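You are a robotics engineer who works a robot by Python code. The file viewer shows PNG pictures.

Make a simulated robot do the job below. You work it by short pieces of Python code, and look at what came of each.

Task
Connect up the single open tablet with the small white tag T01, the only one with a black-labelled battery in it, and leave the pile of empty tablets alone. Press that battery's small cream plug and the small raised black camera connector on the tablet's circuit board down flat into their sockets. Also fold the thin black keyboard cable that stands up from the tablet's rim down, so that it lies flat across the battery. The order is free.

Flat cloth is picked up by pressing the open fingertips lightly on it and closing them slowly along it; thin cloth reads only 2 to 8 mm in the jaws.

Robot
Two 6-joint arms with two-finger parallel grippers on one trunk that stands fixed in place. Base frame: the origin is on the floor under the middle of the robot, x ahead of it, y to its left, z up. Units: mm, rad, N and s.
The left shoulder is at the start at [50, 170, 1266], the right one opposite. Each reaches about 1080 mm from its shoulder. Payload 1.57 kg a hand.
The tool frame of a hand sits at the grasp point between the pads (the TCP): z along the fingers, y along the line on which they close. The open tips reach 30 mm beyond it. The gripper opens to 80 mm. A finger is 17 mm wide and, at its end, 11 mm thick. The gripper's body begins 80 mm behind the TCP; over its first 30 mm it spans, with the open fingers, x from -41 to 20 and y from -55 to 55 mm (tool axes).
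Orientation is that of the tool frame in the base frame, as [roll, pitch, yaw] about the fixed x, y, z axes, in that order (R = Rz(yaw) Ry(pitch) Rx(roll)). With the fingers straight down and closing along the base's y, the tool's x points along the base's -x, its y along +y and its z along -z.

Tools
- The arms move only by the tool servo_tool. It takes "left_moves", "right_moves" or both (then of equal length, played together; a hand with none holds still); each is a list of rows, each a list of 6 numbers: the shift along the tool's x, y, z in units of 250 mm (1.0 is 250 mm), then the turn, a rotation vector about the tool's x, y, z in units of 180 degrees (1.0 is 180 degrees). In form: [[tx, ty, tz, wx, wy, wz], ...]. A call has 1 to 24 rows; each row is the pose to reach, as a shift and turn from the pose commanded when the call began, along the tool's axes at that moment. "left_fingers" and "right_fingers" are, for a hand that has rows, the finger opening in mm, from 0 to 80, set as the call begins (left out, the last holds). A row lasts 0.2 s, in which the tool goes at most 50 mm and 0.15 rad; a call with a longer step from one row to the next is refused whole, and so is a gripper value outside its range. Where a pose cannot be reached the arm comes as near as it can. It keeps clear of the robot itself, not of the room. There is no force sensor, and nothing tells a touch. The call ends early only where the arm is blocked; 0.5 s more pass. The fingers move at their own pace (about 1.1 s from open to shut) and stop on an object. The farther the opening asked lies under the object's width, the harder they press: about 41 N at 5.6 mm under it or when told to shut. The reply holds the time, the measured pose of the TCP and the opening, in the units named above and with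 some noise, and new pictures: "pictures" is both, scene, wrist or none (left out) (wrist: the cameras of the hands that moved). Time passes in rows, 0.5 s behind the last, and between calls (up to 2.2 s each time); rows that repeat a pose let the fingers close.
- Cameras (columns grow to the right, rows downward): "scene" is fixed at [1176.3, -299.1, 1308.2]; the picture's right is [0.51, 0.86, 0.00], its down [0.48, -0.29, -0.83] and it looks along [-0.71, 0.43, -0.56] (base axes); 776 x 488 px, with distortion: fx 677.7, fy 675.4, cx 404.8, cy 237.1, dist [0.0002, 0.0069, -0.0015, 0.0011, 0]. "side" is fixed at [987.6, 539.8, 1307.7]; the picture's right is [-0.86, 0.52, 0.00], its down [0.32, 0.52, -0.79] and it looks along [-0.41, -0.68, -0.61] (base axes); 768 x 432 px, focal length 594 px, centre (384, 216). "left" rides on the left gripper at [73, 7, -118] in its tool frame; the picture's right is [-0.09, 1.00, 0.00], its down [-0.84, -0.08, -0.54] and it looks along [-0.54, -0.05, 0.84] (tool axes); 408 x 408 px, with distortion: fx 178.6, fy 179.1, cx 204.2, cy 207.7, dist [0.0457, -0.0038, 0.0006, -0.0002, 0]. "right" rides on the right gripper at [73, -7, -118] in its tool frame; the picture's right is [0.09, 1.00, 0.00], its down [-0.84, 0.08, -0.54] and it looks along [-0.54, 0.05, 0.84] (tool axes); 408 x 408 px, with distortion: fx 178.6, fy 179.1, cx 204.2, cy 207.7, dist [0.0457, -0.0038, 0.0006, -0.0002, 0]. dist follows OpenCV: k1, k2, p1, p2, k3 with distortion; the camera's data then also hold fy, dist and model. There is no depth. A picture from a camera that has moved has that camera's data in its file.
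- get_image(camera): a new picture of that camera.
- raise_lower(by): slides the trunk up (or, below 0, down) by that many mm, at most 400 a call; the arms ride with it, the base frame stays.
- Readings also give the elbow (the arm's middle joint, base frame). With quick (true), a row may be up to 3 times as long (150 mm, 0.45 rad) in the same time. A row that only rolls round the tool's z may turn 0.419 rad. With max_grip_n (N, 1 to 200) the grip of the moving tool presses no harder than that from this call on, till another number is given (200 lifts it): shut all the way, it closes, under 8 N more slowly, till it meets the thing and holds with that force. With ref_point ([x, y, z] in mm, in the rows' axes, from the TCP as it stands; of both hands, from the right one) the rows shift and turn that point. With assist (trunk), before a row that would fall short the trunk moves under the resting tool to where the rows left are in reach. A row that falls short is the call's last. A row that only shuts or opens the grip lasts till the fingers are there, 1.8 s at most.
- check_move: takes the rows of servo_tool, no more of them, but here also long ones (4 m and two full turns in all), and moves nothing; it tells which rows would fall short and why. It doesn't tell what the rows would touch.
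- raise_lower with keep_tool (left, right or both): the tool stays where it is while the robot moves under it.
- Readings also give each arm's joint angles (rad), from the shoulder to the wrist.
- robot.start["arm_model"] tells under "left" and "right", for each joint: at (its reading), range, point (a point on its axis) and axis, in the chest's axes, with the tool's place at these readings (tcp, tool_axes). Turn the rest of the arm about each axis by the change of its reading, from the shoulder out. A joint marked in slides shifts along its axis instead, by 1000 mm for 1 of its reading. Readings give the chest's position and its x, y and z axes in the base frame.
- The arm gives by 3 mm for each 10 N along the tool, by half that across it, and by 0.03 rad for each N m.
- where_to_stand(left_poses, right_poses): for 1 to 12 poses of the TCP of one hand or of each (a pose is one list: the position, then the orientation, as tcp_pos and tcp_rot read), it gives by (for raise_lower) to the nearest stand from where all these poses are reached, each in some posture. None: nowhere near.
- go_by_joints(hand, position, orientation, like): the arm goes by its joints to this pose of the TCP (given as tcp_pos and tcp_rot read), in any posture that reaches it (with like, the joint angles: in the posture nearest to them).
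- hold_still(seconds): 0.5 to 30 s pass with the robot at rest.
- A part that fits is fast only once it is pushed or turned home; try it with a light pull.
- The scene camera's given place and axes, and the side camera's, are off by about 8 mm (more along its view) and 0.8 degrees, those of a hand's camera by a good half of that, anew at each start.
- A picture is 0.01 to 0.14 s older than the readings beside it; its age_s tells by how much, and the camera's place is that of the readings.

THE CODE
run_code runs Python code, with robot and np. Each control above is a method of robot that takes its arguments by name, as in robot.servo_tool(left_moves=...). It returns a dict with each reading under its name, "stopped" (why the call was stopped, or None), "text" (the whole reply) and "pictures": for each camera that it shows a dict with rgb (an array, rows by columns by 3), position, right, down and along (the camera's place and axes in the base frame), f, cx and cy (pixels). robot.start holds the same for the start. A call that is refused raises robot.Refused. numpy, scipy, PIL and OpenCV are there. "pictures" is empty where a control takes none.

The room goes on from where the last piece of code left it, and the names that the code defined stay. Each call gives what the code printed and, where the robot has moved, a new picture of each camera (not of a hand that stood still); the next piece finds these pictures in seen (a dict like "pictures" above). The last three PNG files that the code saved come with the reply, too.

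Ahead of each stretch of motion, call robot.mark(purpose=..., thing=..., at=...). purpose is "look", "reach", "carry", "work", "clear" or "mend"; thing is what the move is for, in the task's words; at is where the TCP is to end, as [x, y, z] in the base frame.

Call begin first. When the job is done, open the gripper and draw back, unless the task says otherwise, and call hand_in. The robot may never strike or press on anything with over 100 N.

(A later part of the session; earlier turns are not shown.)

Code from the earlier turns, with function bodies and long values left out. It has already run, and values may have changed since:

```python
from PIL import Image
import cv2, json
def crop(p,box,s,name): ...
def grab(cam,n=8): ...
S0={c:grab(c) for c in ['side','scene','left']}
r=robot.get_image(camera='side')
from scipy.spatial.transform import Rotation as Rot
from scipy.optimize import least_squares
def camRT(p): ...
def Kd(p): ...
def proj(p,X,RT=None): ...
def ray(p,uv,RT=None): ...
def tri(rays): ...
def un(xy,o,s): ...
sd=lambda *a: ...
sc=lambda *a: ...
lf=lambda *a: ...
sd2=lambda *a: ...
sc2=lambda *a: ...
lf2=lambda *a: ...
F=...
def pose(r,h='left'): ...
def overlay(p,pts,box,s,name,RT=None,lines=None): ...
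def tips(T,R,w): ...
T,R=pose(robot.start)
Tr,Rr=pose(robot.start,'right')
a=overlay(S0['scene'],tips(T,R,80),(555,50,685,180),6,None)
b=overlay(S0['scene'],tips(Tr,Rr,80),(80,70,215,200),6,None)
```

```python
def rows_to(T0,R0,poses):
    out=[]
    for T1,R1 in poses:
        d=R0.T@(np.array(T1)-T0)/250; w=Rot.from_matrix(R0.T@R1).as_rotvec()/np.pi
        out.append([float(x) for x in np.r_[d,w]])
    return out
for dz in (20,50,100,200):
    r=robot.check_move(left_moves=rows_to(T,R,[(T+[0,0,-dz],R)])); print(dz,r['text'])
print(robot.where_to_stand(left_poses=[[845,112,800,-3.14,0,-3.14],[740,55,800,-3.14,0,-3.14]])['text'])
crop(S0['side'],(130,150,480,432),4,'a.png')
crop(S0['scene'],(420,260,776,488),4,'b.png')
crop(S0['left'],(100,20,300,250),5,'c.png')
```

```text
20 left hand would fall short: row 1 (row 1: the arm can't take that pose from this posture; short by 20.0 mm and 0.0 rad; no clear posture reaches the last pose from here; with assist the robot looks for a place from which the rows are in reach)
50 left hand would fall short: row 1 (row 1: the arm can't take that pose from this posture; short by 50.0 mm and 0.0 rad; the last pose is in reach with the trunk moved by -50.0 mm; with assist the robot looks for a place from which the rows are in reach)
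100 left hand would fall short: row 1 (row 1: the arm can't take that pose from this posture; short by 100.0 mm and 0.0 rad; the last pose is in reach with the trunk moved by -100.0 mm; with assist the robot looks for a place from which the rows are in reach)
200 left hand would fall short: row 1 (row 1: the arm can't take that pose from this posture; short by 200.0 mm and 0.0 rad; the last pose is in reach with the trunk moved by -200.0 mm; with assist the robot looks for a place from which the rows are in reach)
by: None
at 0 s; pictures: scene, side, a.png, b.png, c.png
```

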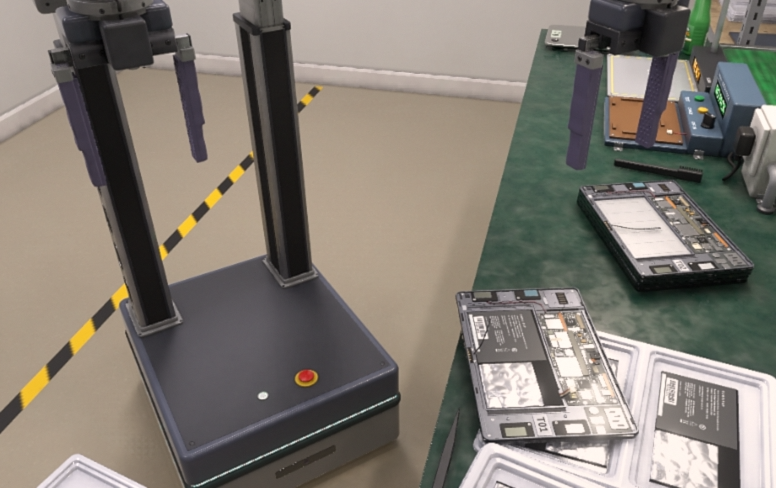

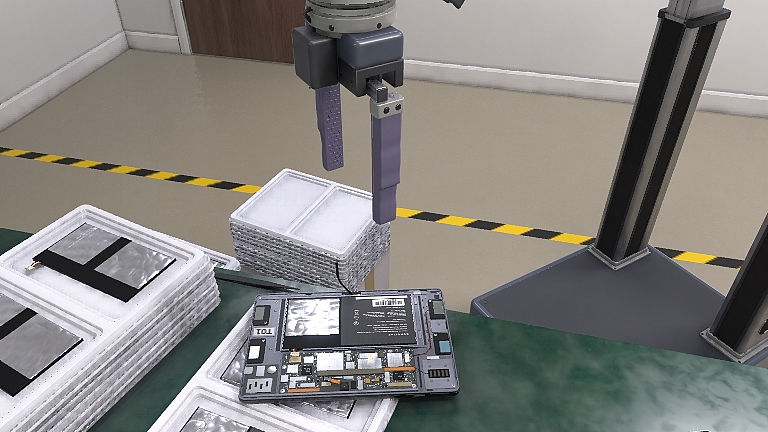

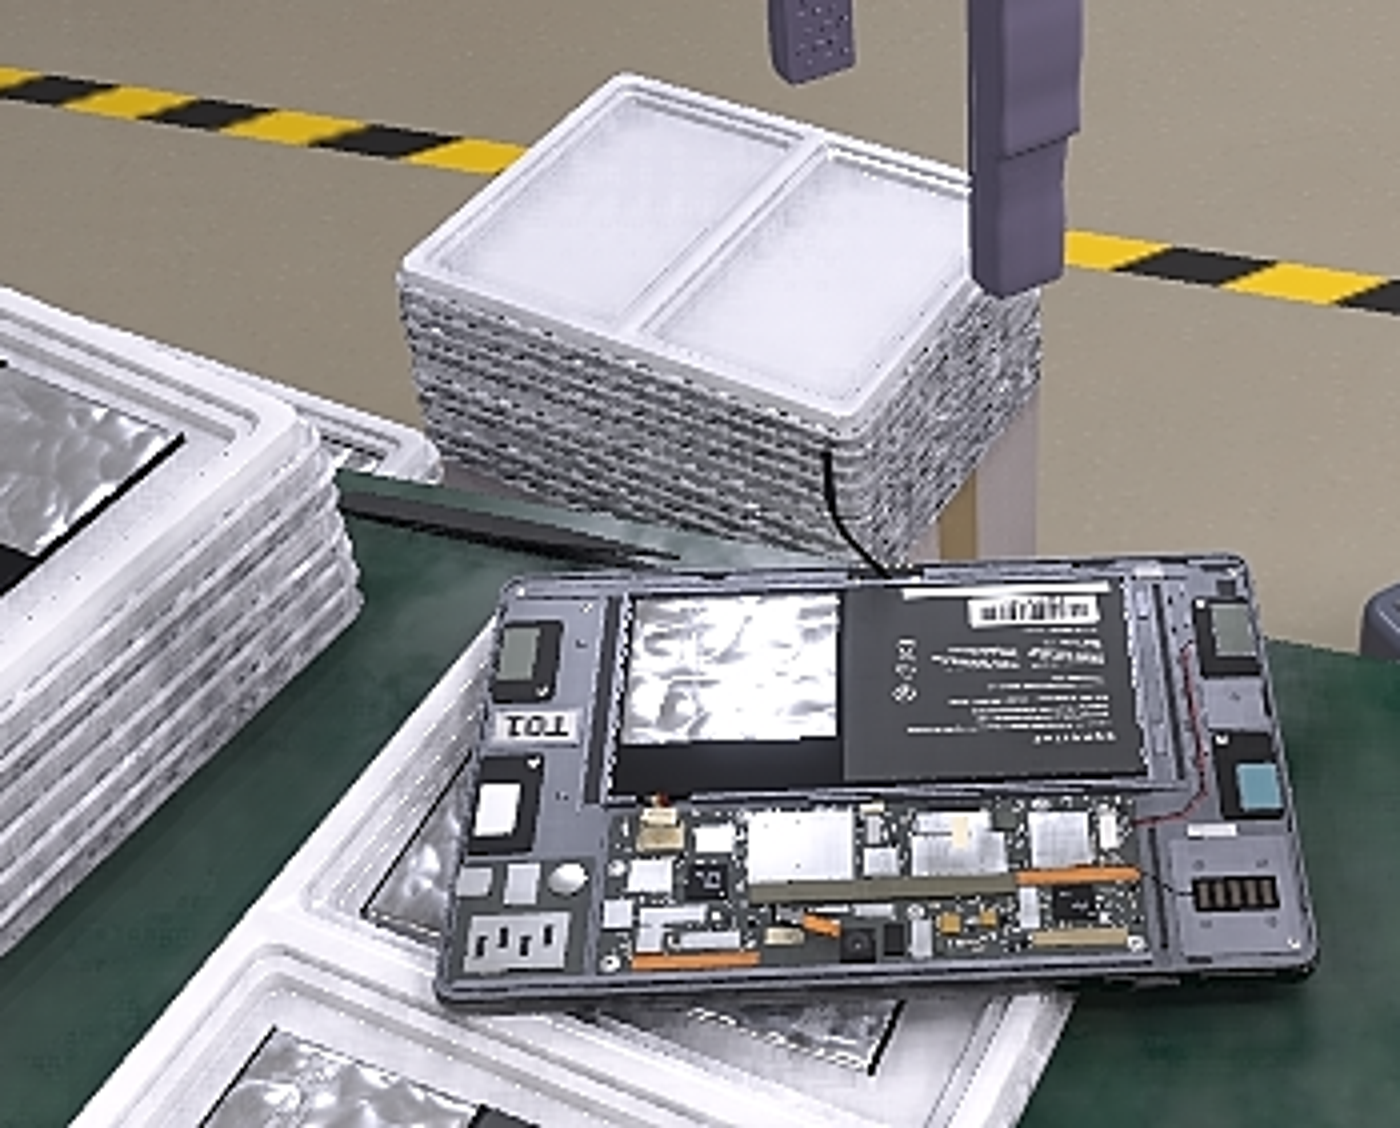

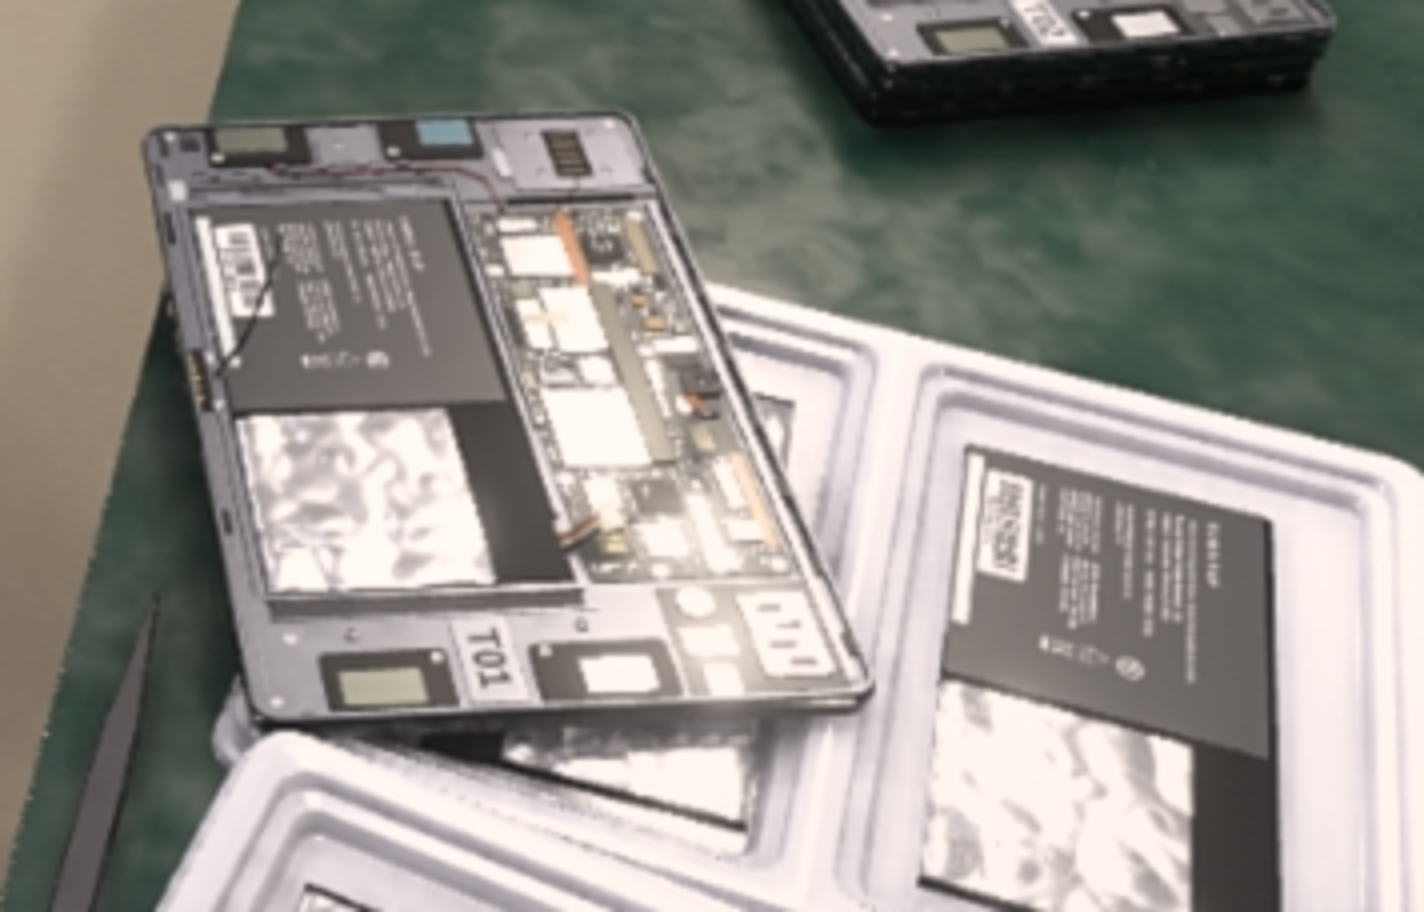

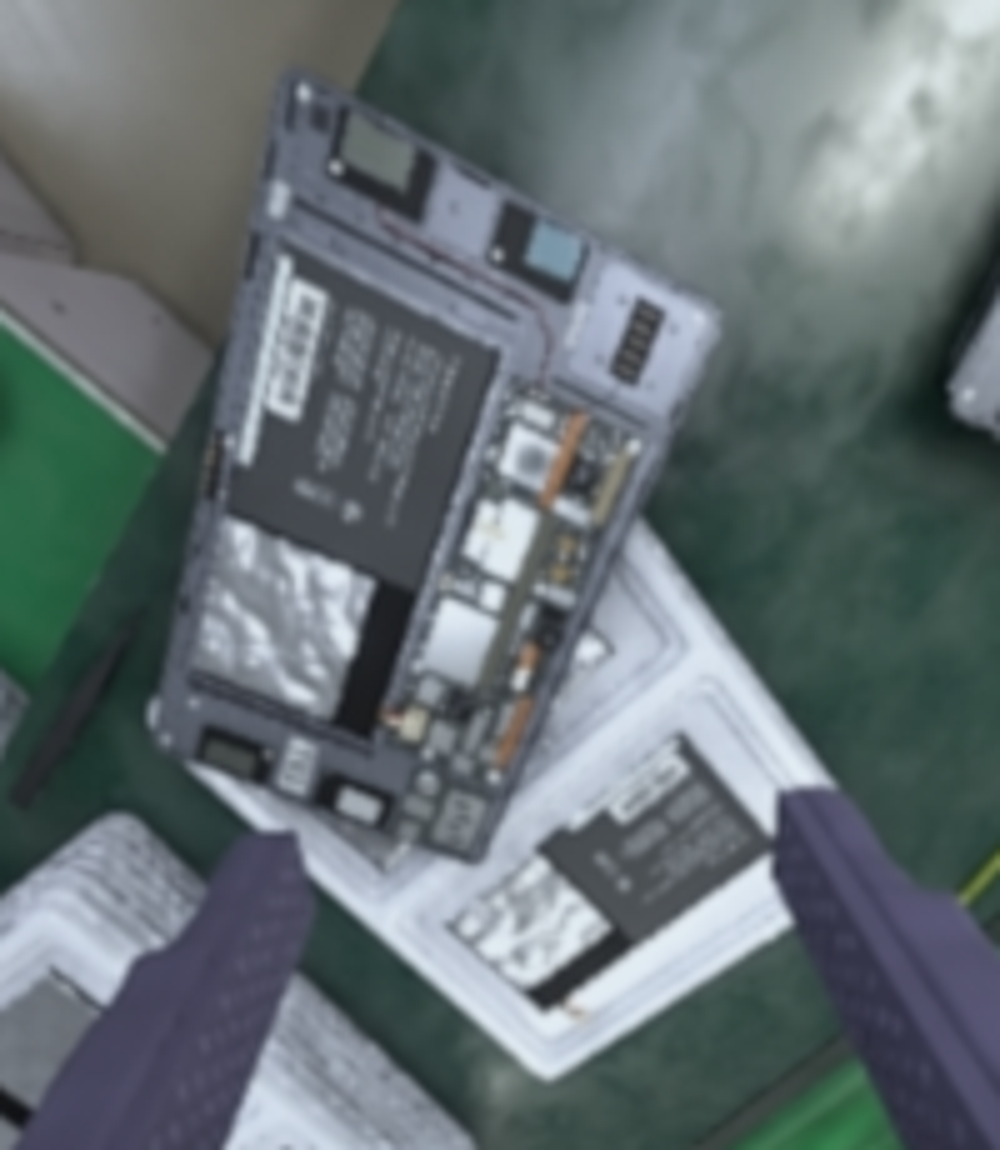

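```python
for dz in (5,20,100):
    r=robot.check_move(left_moves=rows_to(T,R,[(T+[0,0,-dz],R)]),right_moves=rows_to(Tr,Rr,[(Tr+[0,0,-dz],Rr)])); print(dz,r['text'])
for dz in (2,5,10):
    r=robot.check_move(left_moves=rows_to(T,R,[(T+[0,0,-dz],R)])); print(dz,r['text'])
S0['right']=grab('right')
# bundle adjust
OBS=[]  # (camname, pic, pointname or xyz, uv, sigma)
for k in 'ABCDEFGHIJ':
    for c,uv in F[k].items(): OBS.append((c,S0[c],k,uv,0.4))
for c,uv in F['lens'].items(): OBS.append((c,S0[c],'lens',uv,0.4))
def tp(T,R,x,y,z=30): return T+R@np.array([x,y,z])
s7=lambda *a:un(a,(300,80),7)
OBS+= [('side',S0['side'],tp(T,R,-8,-40),s7(192,638),.7),('side',S0['side'],tp(T,R,8,-40),s7(305,604),.7),
       ('side',S0['side'],tp(T,R,-8,50.5),s7(553,1014),.7),('side',S0['side'],tp(T,R,8,50.5),s7(673,978),.7),('side',S0['side'],tp(T,R,-8,40),s7(510,976),.7)]
s6=lambda *a:un(a,(555,50),6); s6b=lambda x,y:un((x-780,y),(80,70),6)
OBS+= [('scene',S0['scene'],tp(T,R,8,-50.5),s6(66,682),.7),('scene',S0['scene'],tp(T,R,-8,-50.5),s6(133,722),.7),('scene',S0['scene'],tp(T,R,-8,-40),s6(184,709),.7),
       ('scene',S0['scene'],tp(T,R,8,40),s6(482,551),.7),('scene',S0['scene'],tp(T,R,-8,40),s6(555,590),.7),
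       ('scene',S0['scene'],tp(Tr,Rr,8,40),s6b(1453,515),.7),('scene',S0['scene'],tp(Tr,Rr,-8,40),s6b(1485,556),.7),('scene',S0['scene'],tp(Tr,Rr,-8,50.5),s6b(1546,537),.7),
       ('scene',S0['scene'],tp(Tr,Rr,-8,-50.5),s6b(868,698),1.5)]
l5=lambda *a:un(a,(60,160),5)
OBS+= [('left',S0['left'],tp(T,R,8,-40),l5(497,132),.7),('left',S0['left'],tp(T,R,8,-50.5),l5(447,134),.7),('left',S0['left'],tp(T,R,-8,-40),l5(519,208),.7),
       ('left',S0['left'],tp(T,R,8,40),l5(978,91),.7),('left',S0['left'],tp(T,R,8,50.5),l5(1037,87),.7),('left',S0['left'],tp(T,R,-8,40),l5(973,170),.7)]
CAMS=['side','scene','left']
DEL={c:np.zeros(6) for c in CAMS+['right']}
def RTof(c,p,d=None):
    d=DEL[c] if d is None else d
    R_,C=camRT(p)
    return Rot.from_rotvec(d[3:]).as_matrix()@R_, C+R_.T@d[:3]
PT={}
def BA(verbose=True):
    names=sorted({o[2] for o in OBS if isinstance(o[2],str)})
    for n in names:
        if n not in PT: PT[n]=tri([ray(o[1],o[3],RTof(o[0],o[1])) for o in OBS if isinstance(o[2],str) and o[2]==n])[0]
    x0=np.r_[np.concatenate([DEL[c] for c in CAMS]),np.concatenate([PT[n] for n in names])]
    def res(x):
        D={c:x[6*i:6*i+6] for i,c in enumerate(CAMS)}; Pn={n:x[6*len(CAMS)+3*i:][:3] for i,n in enumerate(names)}
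        r=[]
        for c,p,k,uv,s in OBS:
            X=Pn[k] if isinstance(k,str) else k
            r+=list((proj(p,X,RTof(c,p,D[c]))[0]-uv)/s)
        for c in CAMS:
            sp=np.array([5,5,10,.009,.009,.009]) if c in('side','scene') else np.array([3,3,4,.006,.006,.006])
            r+=list(D[c]/sp)
        return np.array(r)
    s=least_squares(res,x0,x_scale='jac',loss='soft_l1',f_scale=2)
    for i,c in enumerate(CAMS): DEL[c]=s.x[6*i:6*i+6]
    for i,n in enumerate(names): PT[n]=s.x[6*len(CAMS)+3*i:][:3]
    cov=np.linalg.inv(s.jac.T@s.jac); sg=np.sqrt(np.diag(cov))
    if verbose:
        for c in CAMS: print(c,DEL[c][:3].round(1),np.degrees(DEL[c][3:]).round(2))
        for i,n in enumerate(names): print(n,PT[n].round(1),sg[6*len(CAMS)+3*i:][:3].round(1))
        r=s.fun[:2*len(OBS)].reshape(-1,2)
        print('rms',np.sqrt((r**2).mean()))
        for o,e in zip(OBS,r):
            if np.abs(e).max()>2: print(o[0],o[2],(e*o[4]).round(1))
BA()
for k in ['plug','conn','csock','psock','ctip','cbase']:
    X,e=tri([ray(S0[c],uv,RTof(c,S0[c])) for c,uv in F[k].items()]); print(k,X.round(1),e); PT[k]=X
```

```text
5 left hand would fall short: row 1 (row 1: the arm can't take that pose from this posture; short by 5.0 mm and 0.0 rad; no clear posture reaches the last pose from here; with assist the robot looks for a place from which the rows are in reach)
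right hand would fall short: row 1 (row 1: the arm can't take that pose from this posture; short by 5.0 mm and 0.0 rad; no clear posture reaches the last pose from here; with assist the robot looks for a place from which the rows are in reach)
20 left hand would fall short: row 1 (row 1: the arm can't take that pose from this posture; short by 20.0 mm and 0.0 rad; no clear posture reaches the last pose from here; with assist the robot looks for a place from which the rows are in reach)
right hand would fall short: row 1 (row 1: the arm can't take that pose from this posture; short by 20.0 mm and 0.0 rad; no clear posture reaches the last pose from here; with assist the robot looks for a place from which the rows are in reach)
100 left hand would fall short: row 1 (row 1: the arm can't take that pose from this posture; short by 100.0 mm and 0.0 rad; the last pose is in reach with the trunk moved by -100.0 mm; with assist the robot looks for a place from which the rows are in reach)
right hand would fall short: row 1 (row 1: the arm can't take that pose from this posture; short by 100.0 mm and 0.0 rad; the last pose is in reach with the trunk moved by -100.0 mm; with assist the robot looks for a place from which the rows are in reach)
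2 every row is in reach
5 left hand would fall short: row 1 (row 1: the arm can't take that pose from this posture; short by 5.0 mm and 0.0 rad; no clear posture reaches the last pose from here; with assist the robot looks for a place from which the rows are in reach)
10 left hand would fall short: row 1 (row 1: the arm can't take that pose from this posture; short by 10.0 mm and 0.0 rad; no clear posture reaches the last pose from here; with assist the robot looks for a place from which the rows are in reach)
side [-0.3 -1.6 -2. ] [0.18 0.08 0.18]
scene [  4.9   2.7 -15.3] [ 0.08 -0.19 -0.07]
left [-3.2 -2.5  7.8] [-0.03 -0.18  0.12]
A [848.6   2.8 767.3] [0.9 0.8 1.1]
B [649.1 110.9 766.8] [1.1 0.9 1.5]
C [716.3 236.  766.2] [1.  0.9 1.3]
D [879.6 145.7 765.9] [0.9 0.8 0.9]
E [753.  212.6 764. ] [1.  0.9 1.2]
F [858.8  46.4 768.3] [0.9 0.8 1.1]
G [666.6 117.5 767.2] [1.1 0.9 1.4]
H [692.5 167.1 767.4] [1.  0.9 1.3]
I [865.3 117.3 766. ] [0.9 0.8 1. ]
J [800.1 173.2 765.5] [0.9 0.8 1.1]
lens [819.5 176.2 767.5] [0.9 0.8 1. ]
rms 0.5629985655355286
plug [849.1 113.3 773.7] [0.9, 0.1, 0.9]
conn [831.6 160.9 774.6] [1.5, 3.5, 2.3]
csock [835. 162. 766.] [0.0, 0.0]
psock [850.9 113.8 765.9] [0.9, 0.9]
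ctip [765.9  61.  833.6] [0.1, 0.1]
cbase [746.3  58.4 768.8] [0.7, 0.7]
at 0 s; pictures: scene, side
```

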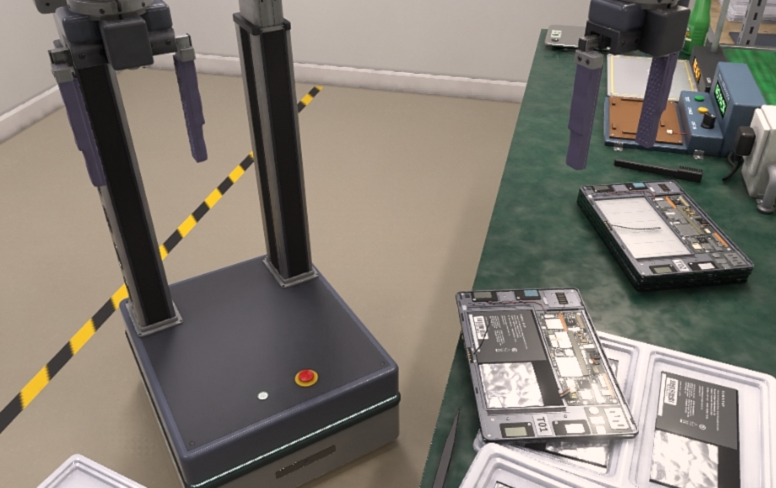

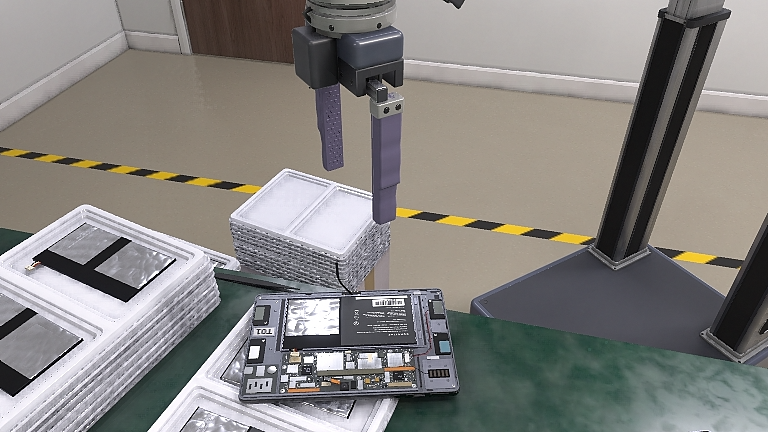

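```python
U=PT['A']-PT['B']; U[2]=0; U/=np.linalg.norm(U); V=np.array([-U[1],U[0],0]); O=PT['B'].copy(); O[2]=0
def uvz(X): X=np.array(X); return np.array([(X-O)@U,(X-O)@V,X[2]])
def W(u,v,z): return O+U*u+V*v+np.array([0,0,z])
print(U,V,np.degrees(np.arctan2(U[1],U[0])))
for k in PT: print(k,uvz(PT[k]).round(1))
def rect(c,p,z,ub,vb,s,grid=None):
    us=np.arange(ub[0],ub[1],1/s); vs=np.arange(vb[1],vb[0],-1/s)
    uu,vv=np.meshgrid(us,vs)
    X=O+uu.reshape(-1,1)*U+vv.reshape(-1,1)*V+[0,0,z]
    q=proj(p,X,RTof(c,p)).astype(np.float32)
    im=cv2.remap(p['rgb'],q[:,0].reshape(uu.shape),q[:,1].reshape(uu.shape),cv2.INTER_CUBIC)
    if grid:
        for u in range(int(np.ceil(ub[0]/grid))*grid,int(ub[1]),grid):
            x=int((u-ub[0])*s); cv2.line(im,(x,0),(x,8),(255,255,0),1); cv2.putText(im,str(u),(x-10,20),0,.4,(255,255,0),1)
            for v in range(int(np.ceil(vb[0]/grid))*grid,int(vb[1]),grid):
                y=int((vb[1]-v)*s); cv2.circle(im,(x,y),1,(255,0,0),-1)
        for v in range(int(np.ceil(vb[0]/grid))*grid,int(vb[1]),grid):
            y=int((vb[1]-v)*s); cv2.putText(im,str(v),(2,y+4),0,.4,(255,255,0),1)
    return im
Image.fromarray(rect('scene',S0['scene'],760,(-40,330),(-70,300),3,20)).save('a.png')
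Image.fromarray(rect('left',S0['left'],760,(-40,330),(-70,300),3,20)).save('b.png')
Image.fromarray(rect('side',S0['side'],767,(-20,250),(-30,160),5,20)).save('c.png')
# tray stack under the right hand
for nm,a,b in [('far',(287,168),(120,160)),('n2',(378,190),(150,33)),('n3',(230,215),(68,93))]:
    pass
for nm,rs in dict(c1=[('side',(343,255)),('right',(192,118))],c2=[('side',(286,168)),('right',(68,93))],c3=[('side',(230,217)),('right',(120,160))]).items():
    print(nm,tri([ray(S0[c],uv,RTof(c,S0[c])) for c,uv in rs]))
```

```text
[ 0.87909215 -0.47665186  0.        ] [0.47665186 0.87909215 0.        ] -28.466957104187962
A [227.    0.  767.3]
B [  0.    0.  766.8]
C [-5.000e-01  1.420e+02  7.662e+02]
D [186.  140.4 765.9]
E [ 42.8 138.9 764. ]
F [215.   43.2 768.3]
G [ 12.2  14.1 767.2]
H [ 11.4  70.  767.4]
I [187.  108.6 766. ]
J [103.1 126.7 765.5]
lens [118.7 138.5 767.5]
plug [174.7  97.4 773.7]
conn [136.6 130.9 774.6]
csock [139.1 133.5 766. ]
psock [176.1  98.7 765.9]
ctip [126.5  11.8 833.6]
cbase [1.104e+02 2.000e-01 7.688e+02]
c1 (array([ 599.39223868, -258.14035796,  527.63074561]), [2.7, 2.7])
c2 (array([ 570.09647919, -620.31384975,  522.05183004]), [2.4, 2.4])
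c3 (array([ 753.73639514, -503.06340291,  524.17846187]), [4.3, 4.3])
at 0 s; pictures: a.png, b.png, c.png
```

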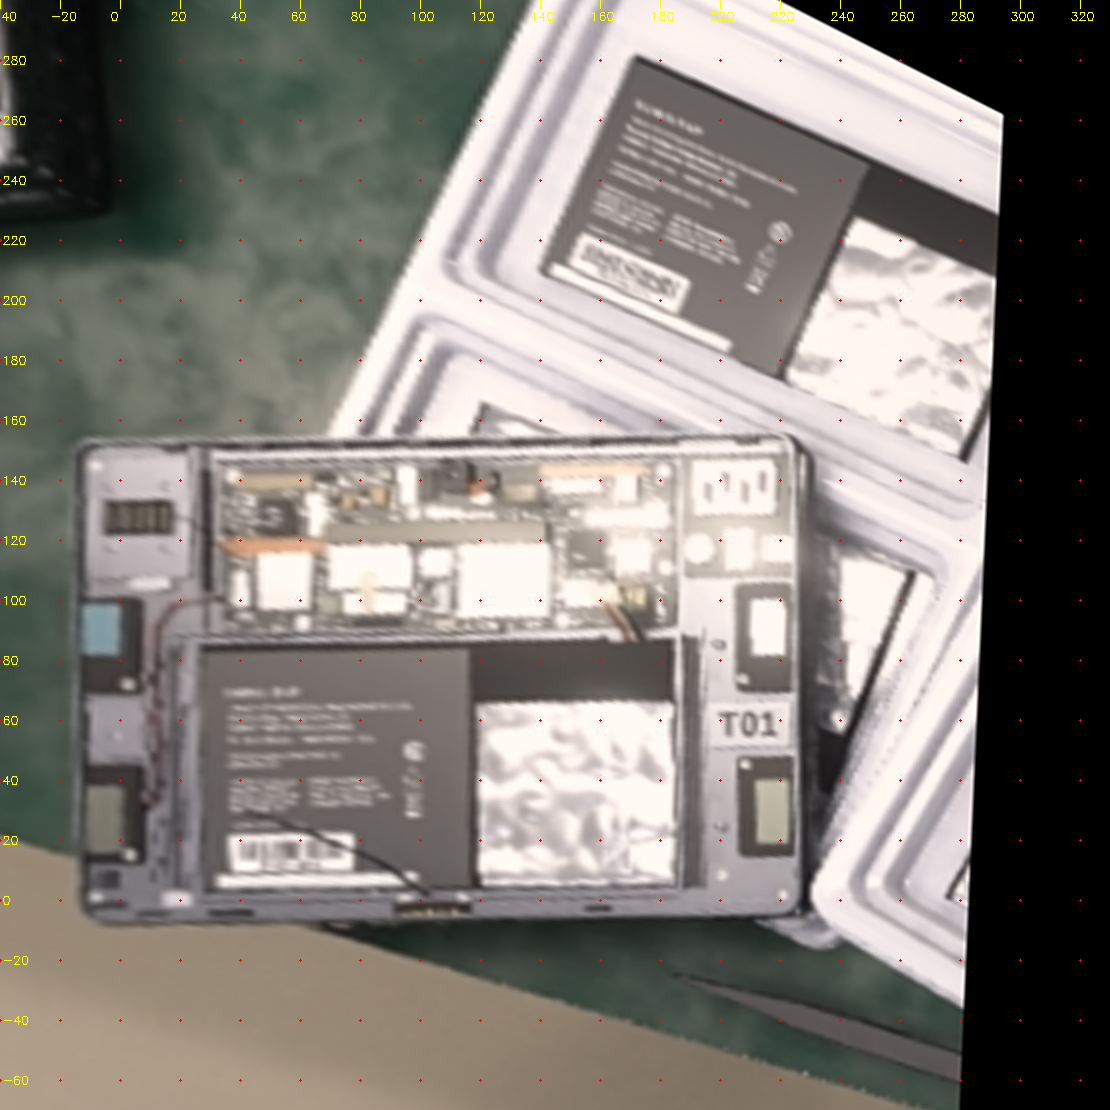

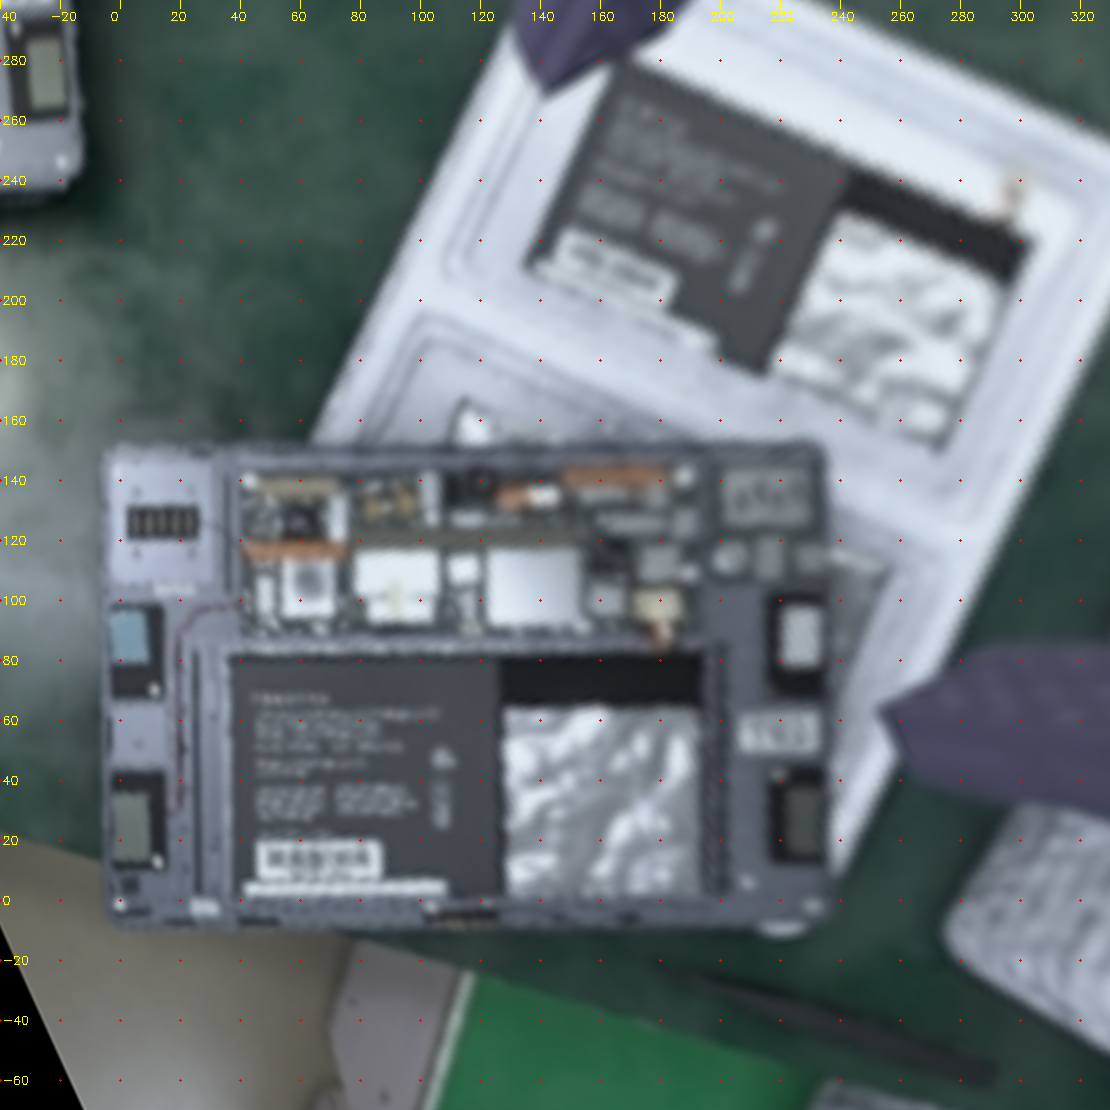

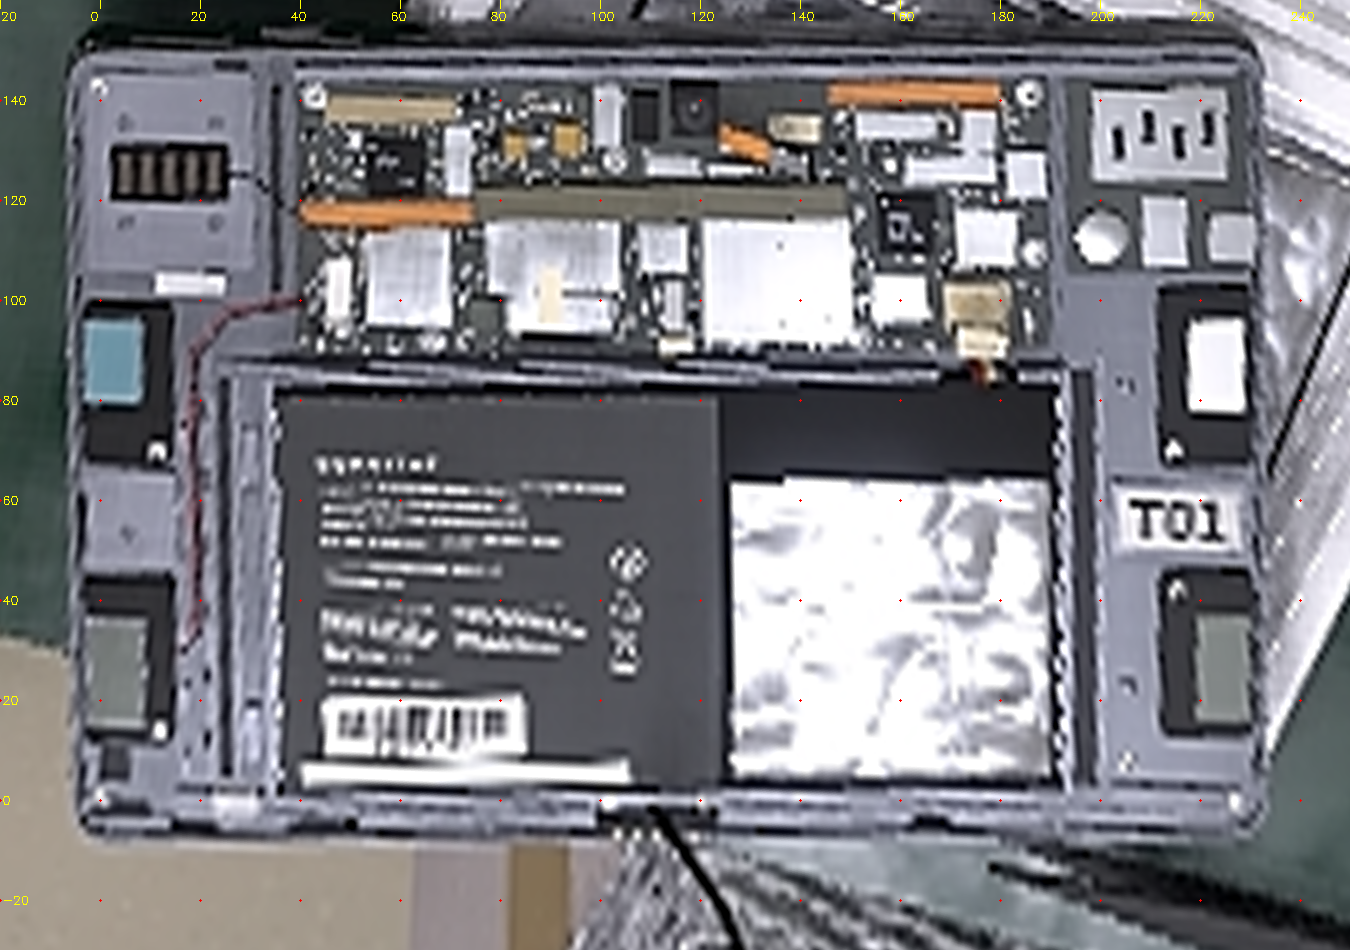

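```python
n=np.cross(U,PT['ctip']-PT['cbase']); n/=np.linalg.norm(n)
def onplane(c,p,uv,P0,n):
    C,v=ray(p,uv,RTof(c,p)); return C+v*((P0-C)@n)/(v@n)
for xy in [(612,220),(590,200),(570,182),(545,145),(536,105),(534,66)]:
    print('side',uvz(onplane('side',S0['side'],sd(*xy),PT['cbase'],n)).round(1))
for xy in [(172,394),(195,360),(218,320),(238,275),(251,222)]:
    print('scene',uvz(onplane('scene',S0['scene'],sc(*xy),PT['cbase'],n)).round(1))
crop(S0['side'],(320,252,375,305),16,'a.png')
crop(S0['scene'],(460,308,510,368),16,'b.png')
crop(S0['scene'],(575,175,760,295),7,'c.png')
Rd=np.c_[-V,np.cross([0,0,-1],-V),[0,0,-1]]
print(Rd,Rot.from_matrix(Rd).as_euler('xyz'))
T1=W(121,-24,T[2])
print(T1,robot.check_move(left_moves=rows_to(T,R,[(T1,Rd)]))['text'])
```

```text
side [1.100e+02 3.000e-01 7.698e+02]
side [115.2   1.9 778.7]
side [119.9   3.3 786.6]
side [125.4   6.1 802.2]
side [126.8   9.  818.4]
side [126.5  11.7 833.5]
scene [1.122e+02 3.000e-01 7.697e+02]
scene [119.8   3.5 787.3]
scene [125.8   6.6 804.9]
scene [129.    9.5 820.8]
scene [126.4  11.7 833.6]
[[-0.47665186 -0.87909215  0.        ]
 [-0.87909215  0.47665186  0.        ]
 [-0.          0.         -1.        ]] [-3.14159265  0.         -2.06763846]
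[ 744.04669064   32.17375465 1044.5       ] every row is in reach
at 0 s; pictures: scene, side, a.png, b.png, c.png
```

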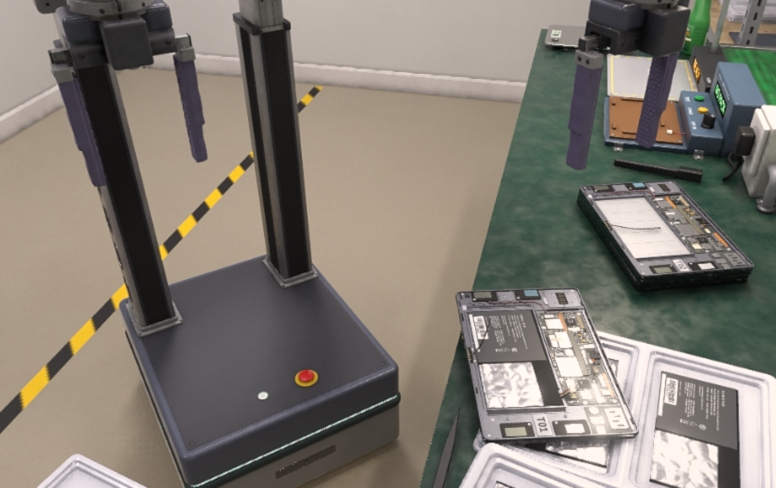

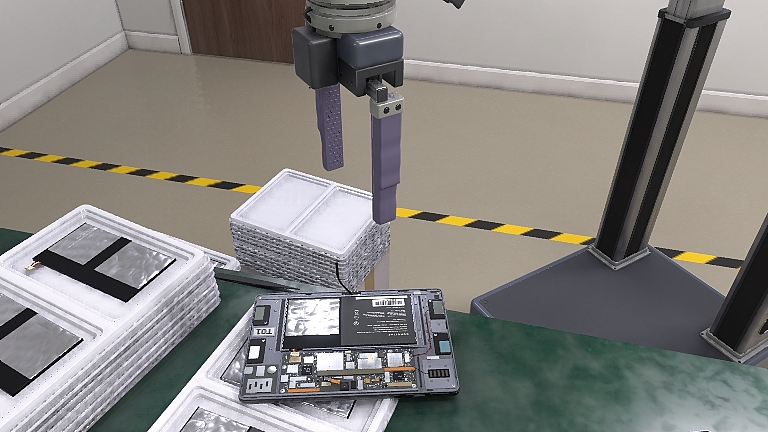

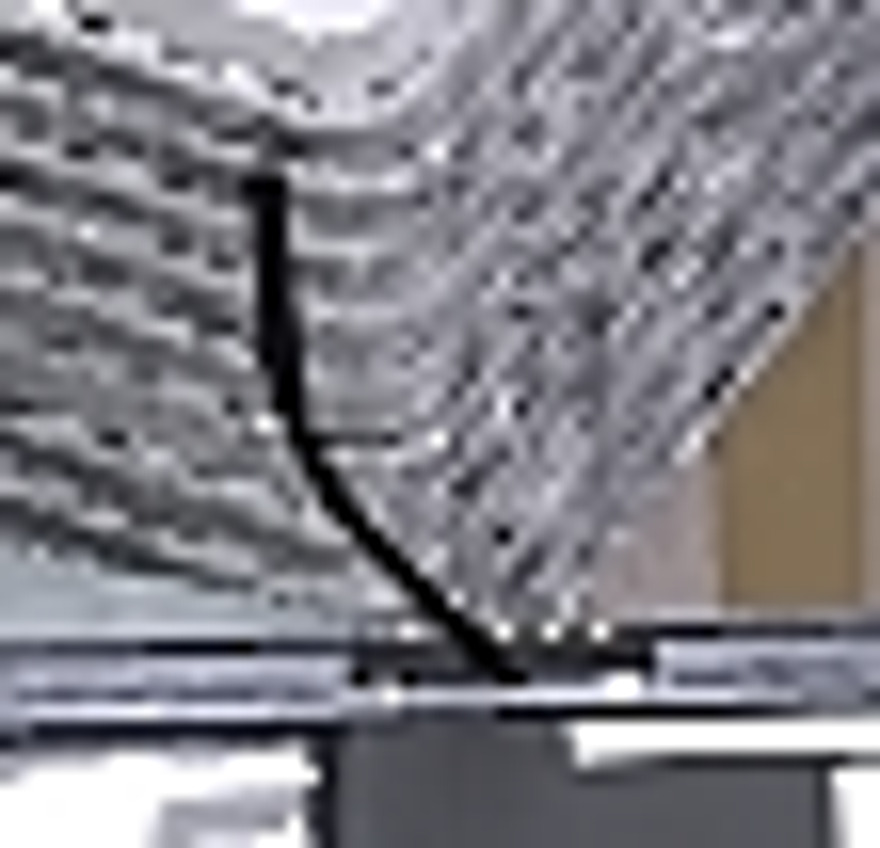

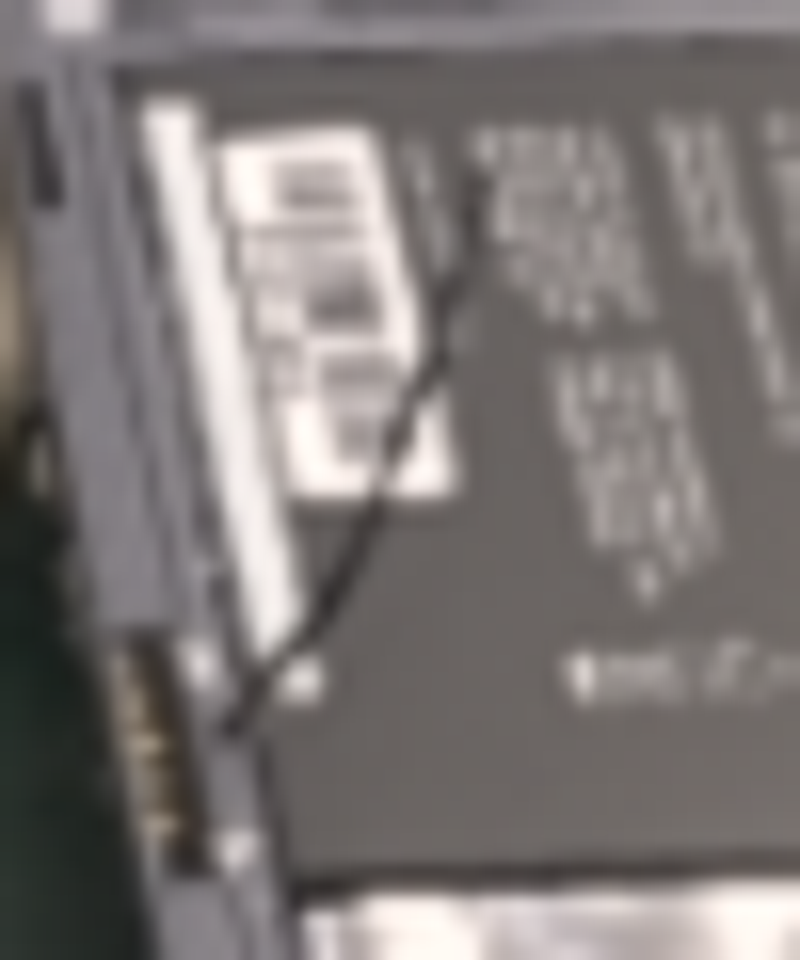

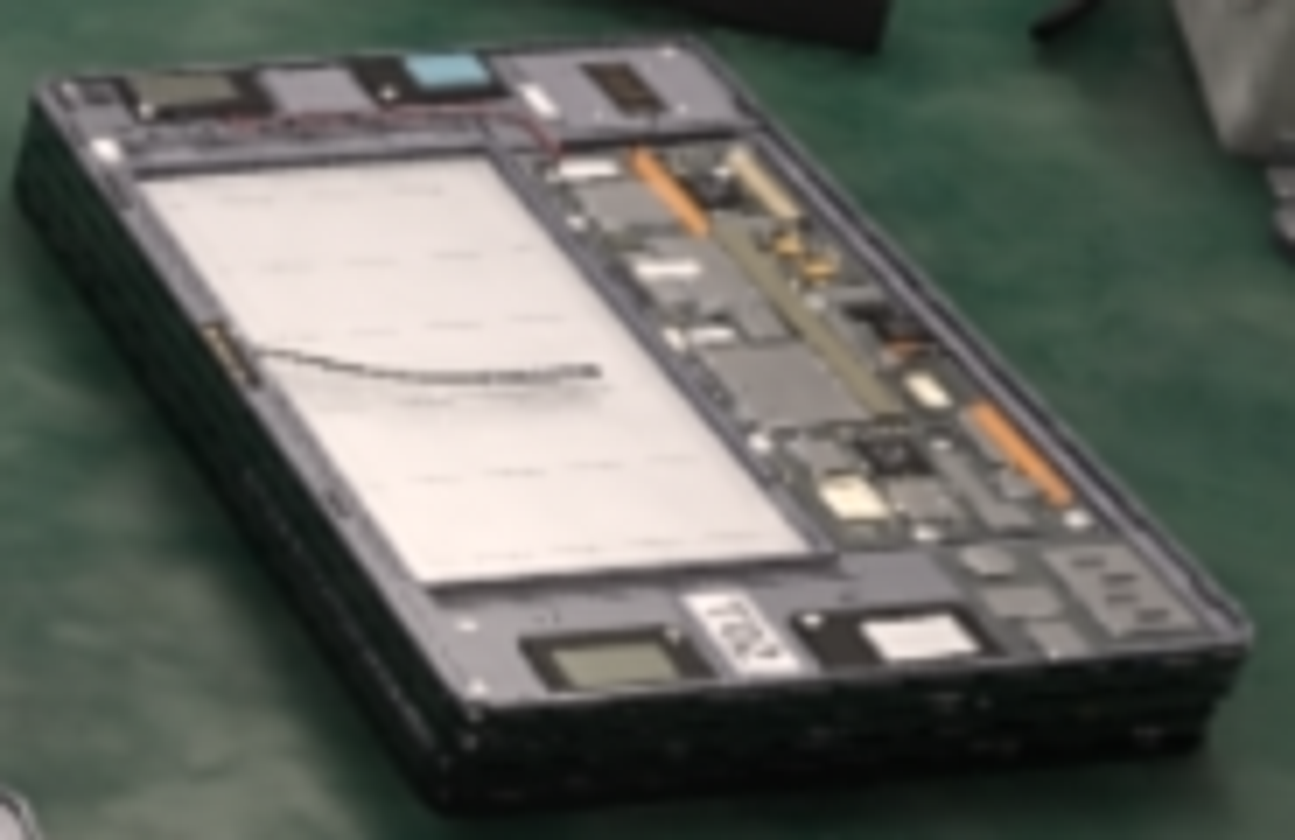

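```python
from scipy.spatial.transform import Slerp
CMD=[T.copy(),R.copy()]
LOG=[]
def show(r):
    T_,R_=pose(r); tip=T_+R_@[0,0,30]
    print('t',r['time'],'stopped',r['stopped'],'tcp',T_,'rot',r['left_tcp_rot'],'w',r['left_gripper_width'],'tip uvz',uvz(tip).round(1),'chest z',r['chest position'][2],'j',r['left_joint angles'])
    LOG.append(r)
def move(T1,R1=None,n=8,fingers=None,**kw):
    T0,R0=CMD; R1=R0 if R1 is None else R1
    sl=Slerp([0,1],Rot.from_matrix([R0,R1]))
    s=np.arange(1,n+1)/n; s=s*s*(3-2*s)
    ps=[(T0+(np.array(T1)-T0)*a,sl(a).as_matrix()) for a in s]
    if fingers is not None: kw['left_fingers']=fingers
    r=robot.servo_tool(left_moves=rows_to(T0,R0,ps),**kw)
    CMD[0]=np.array(T1,float);CMD[1]=R1; show(r); return r
def lift(by):
    r=robot.raise_lower(by=float(by)); CMD[0]=CMD[0]+[0,0,by]; show(r); return r
robot.mark(purpose='reach',thing='keyboard cable',at=[float(x) for x in W(125,-20,830)])
r=move(W(125,-20,T[2]),Rd,n=12,fingers=0)
S1={c:grab(c,6) for c in ['side','scene','left']}; r1=r
r=lift(830-T[2]); r2=r
S2={c:grab(c,6) for c in ['side','scene','left']}
print(r['text'])
```

```text
t 3.2 stopped None tcp [ 749.7   34.9 1045.2] rot [3.138, 0.003, -2.073] w 0.0 tip uvz [ 124.6  -18.8 1015.2] chest z 1264.1 j [-0.194, 0.0, 0.143, 0.169, -0.005, -1.574, 1.264]
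t 6.2 stopped None tcp [749.4  33.6 830.2] rot [3.138, 0.003, -2.073] w 0.0 tip uvz [124.9 -20.1 800.2] chest z 1051.0 j [-0.194, 0.0, 0.143, 0.169, -0.005, -1.574, 1.264]
time: 6.2
left_tcp_pos: [749.4, 33.6, 830.2]
left_tcp_rot: [3.138, 0.003, -2.073]
left_gripper_width: 0.0
left_joint angles: [-0.194, 0.0, 0.143, 0.169, -0.005, -1.574, 1.264]
left_elbow: [650.7, 51.3, 1047.8]
right_tcp_pos: [595.4, -218.2, 830.6]
right_tcp_rot: [-3.142, -0.001, -3.141]
right_gripper_width: 80.1
right_joint angles: [0.087, 0.0, 0.066, 0.082, 0.0, -1.571, -0.087]
right_elbow: [496.8, -208.7, 1052.3]
trunk travel left (down, up): [-556.0, 414.0]
chest position: [-1.7, 0.3, 1051.0]
chest axes: [[1.0, 0.0, -0.0006], [0.0, 1.0, 0.0002], [0.0006, -0.0002, 1.0]]
at 6 s; pictures: scene, right, left, side
```

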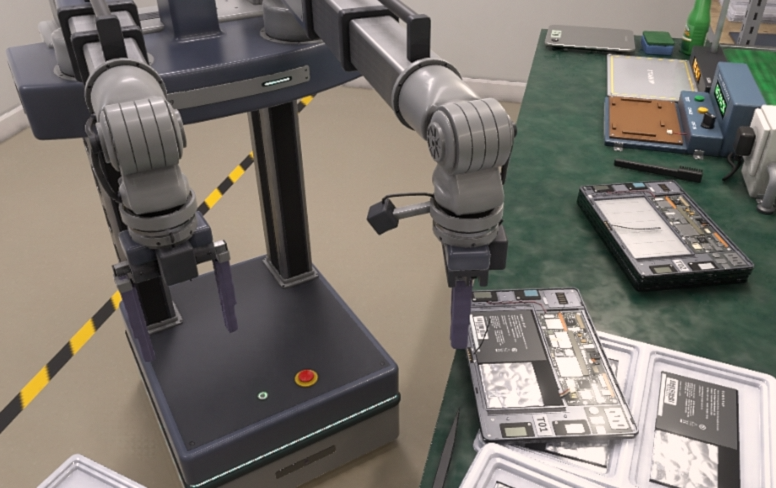

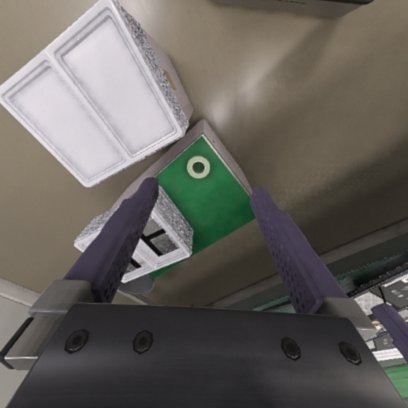

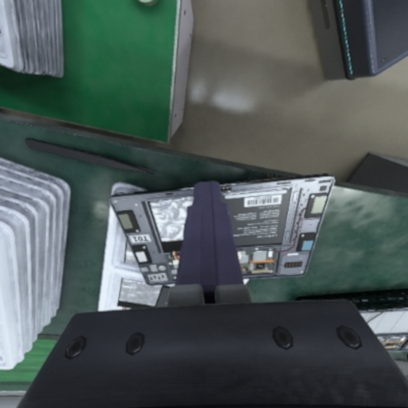

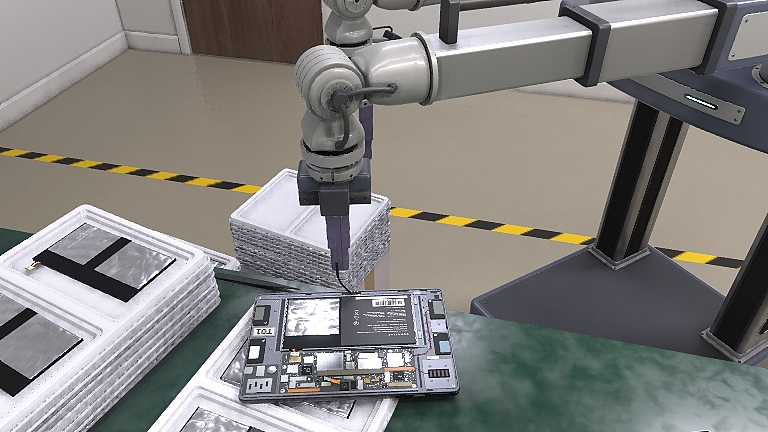

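```python
T2,R2=pose(r2)
def ctips(T,R): return np.array([tp(T,R,x,y) for x in(-8,8) for y in(-10.5,0,10.5)])
overlay(S2['side'],ctips(T2,R2),(310,230,380,305),13,'a.png',RTof('side',S2['side']))
overlay(S2['scene'],ctips(T2,R2),(435,305,505,375),13,'b.png',RTof('scene',S2['scene']))
overlay(S2['left'],np.r_[ctips(T2,R2),[PT[k] for k in 'ABCDEFGHIJ']],(100,160,345,300),6,'c.png',RTof('left',S2['left']))
```

```text
at 6 s; pictures: a.png, b.png, c.png
```

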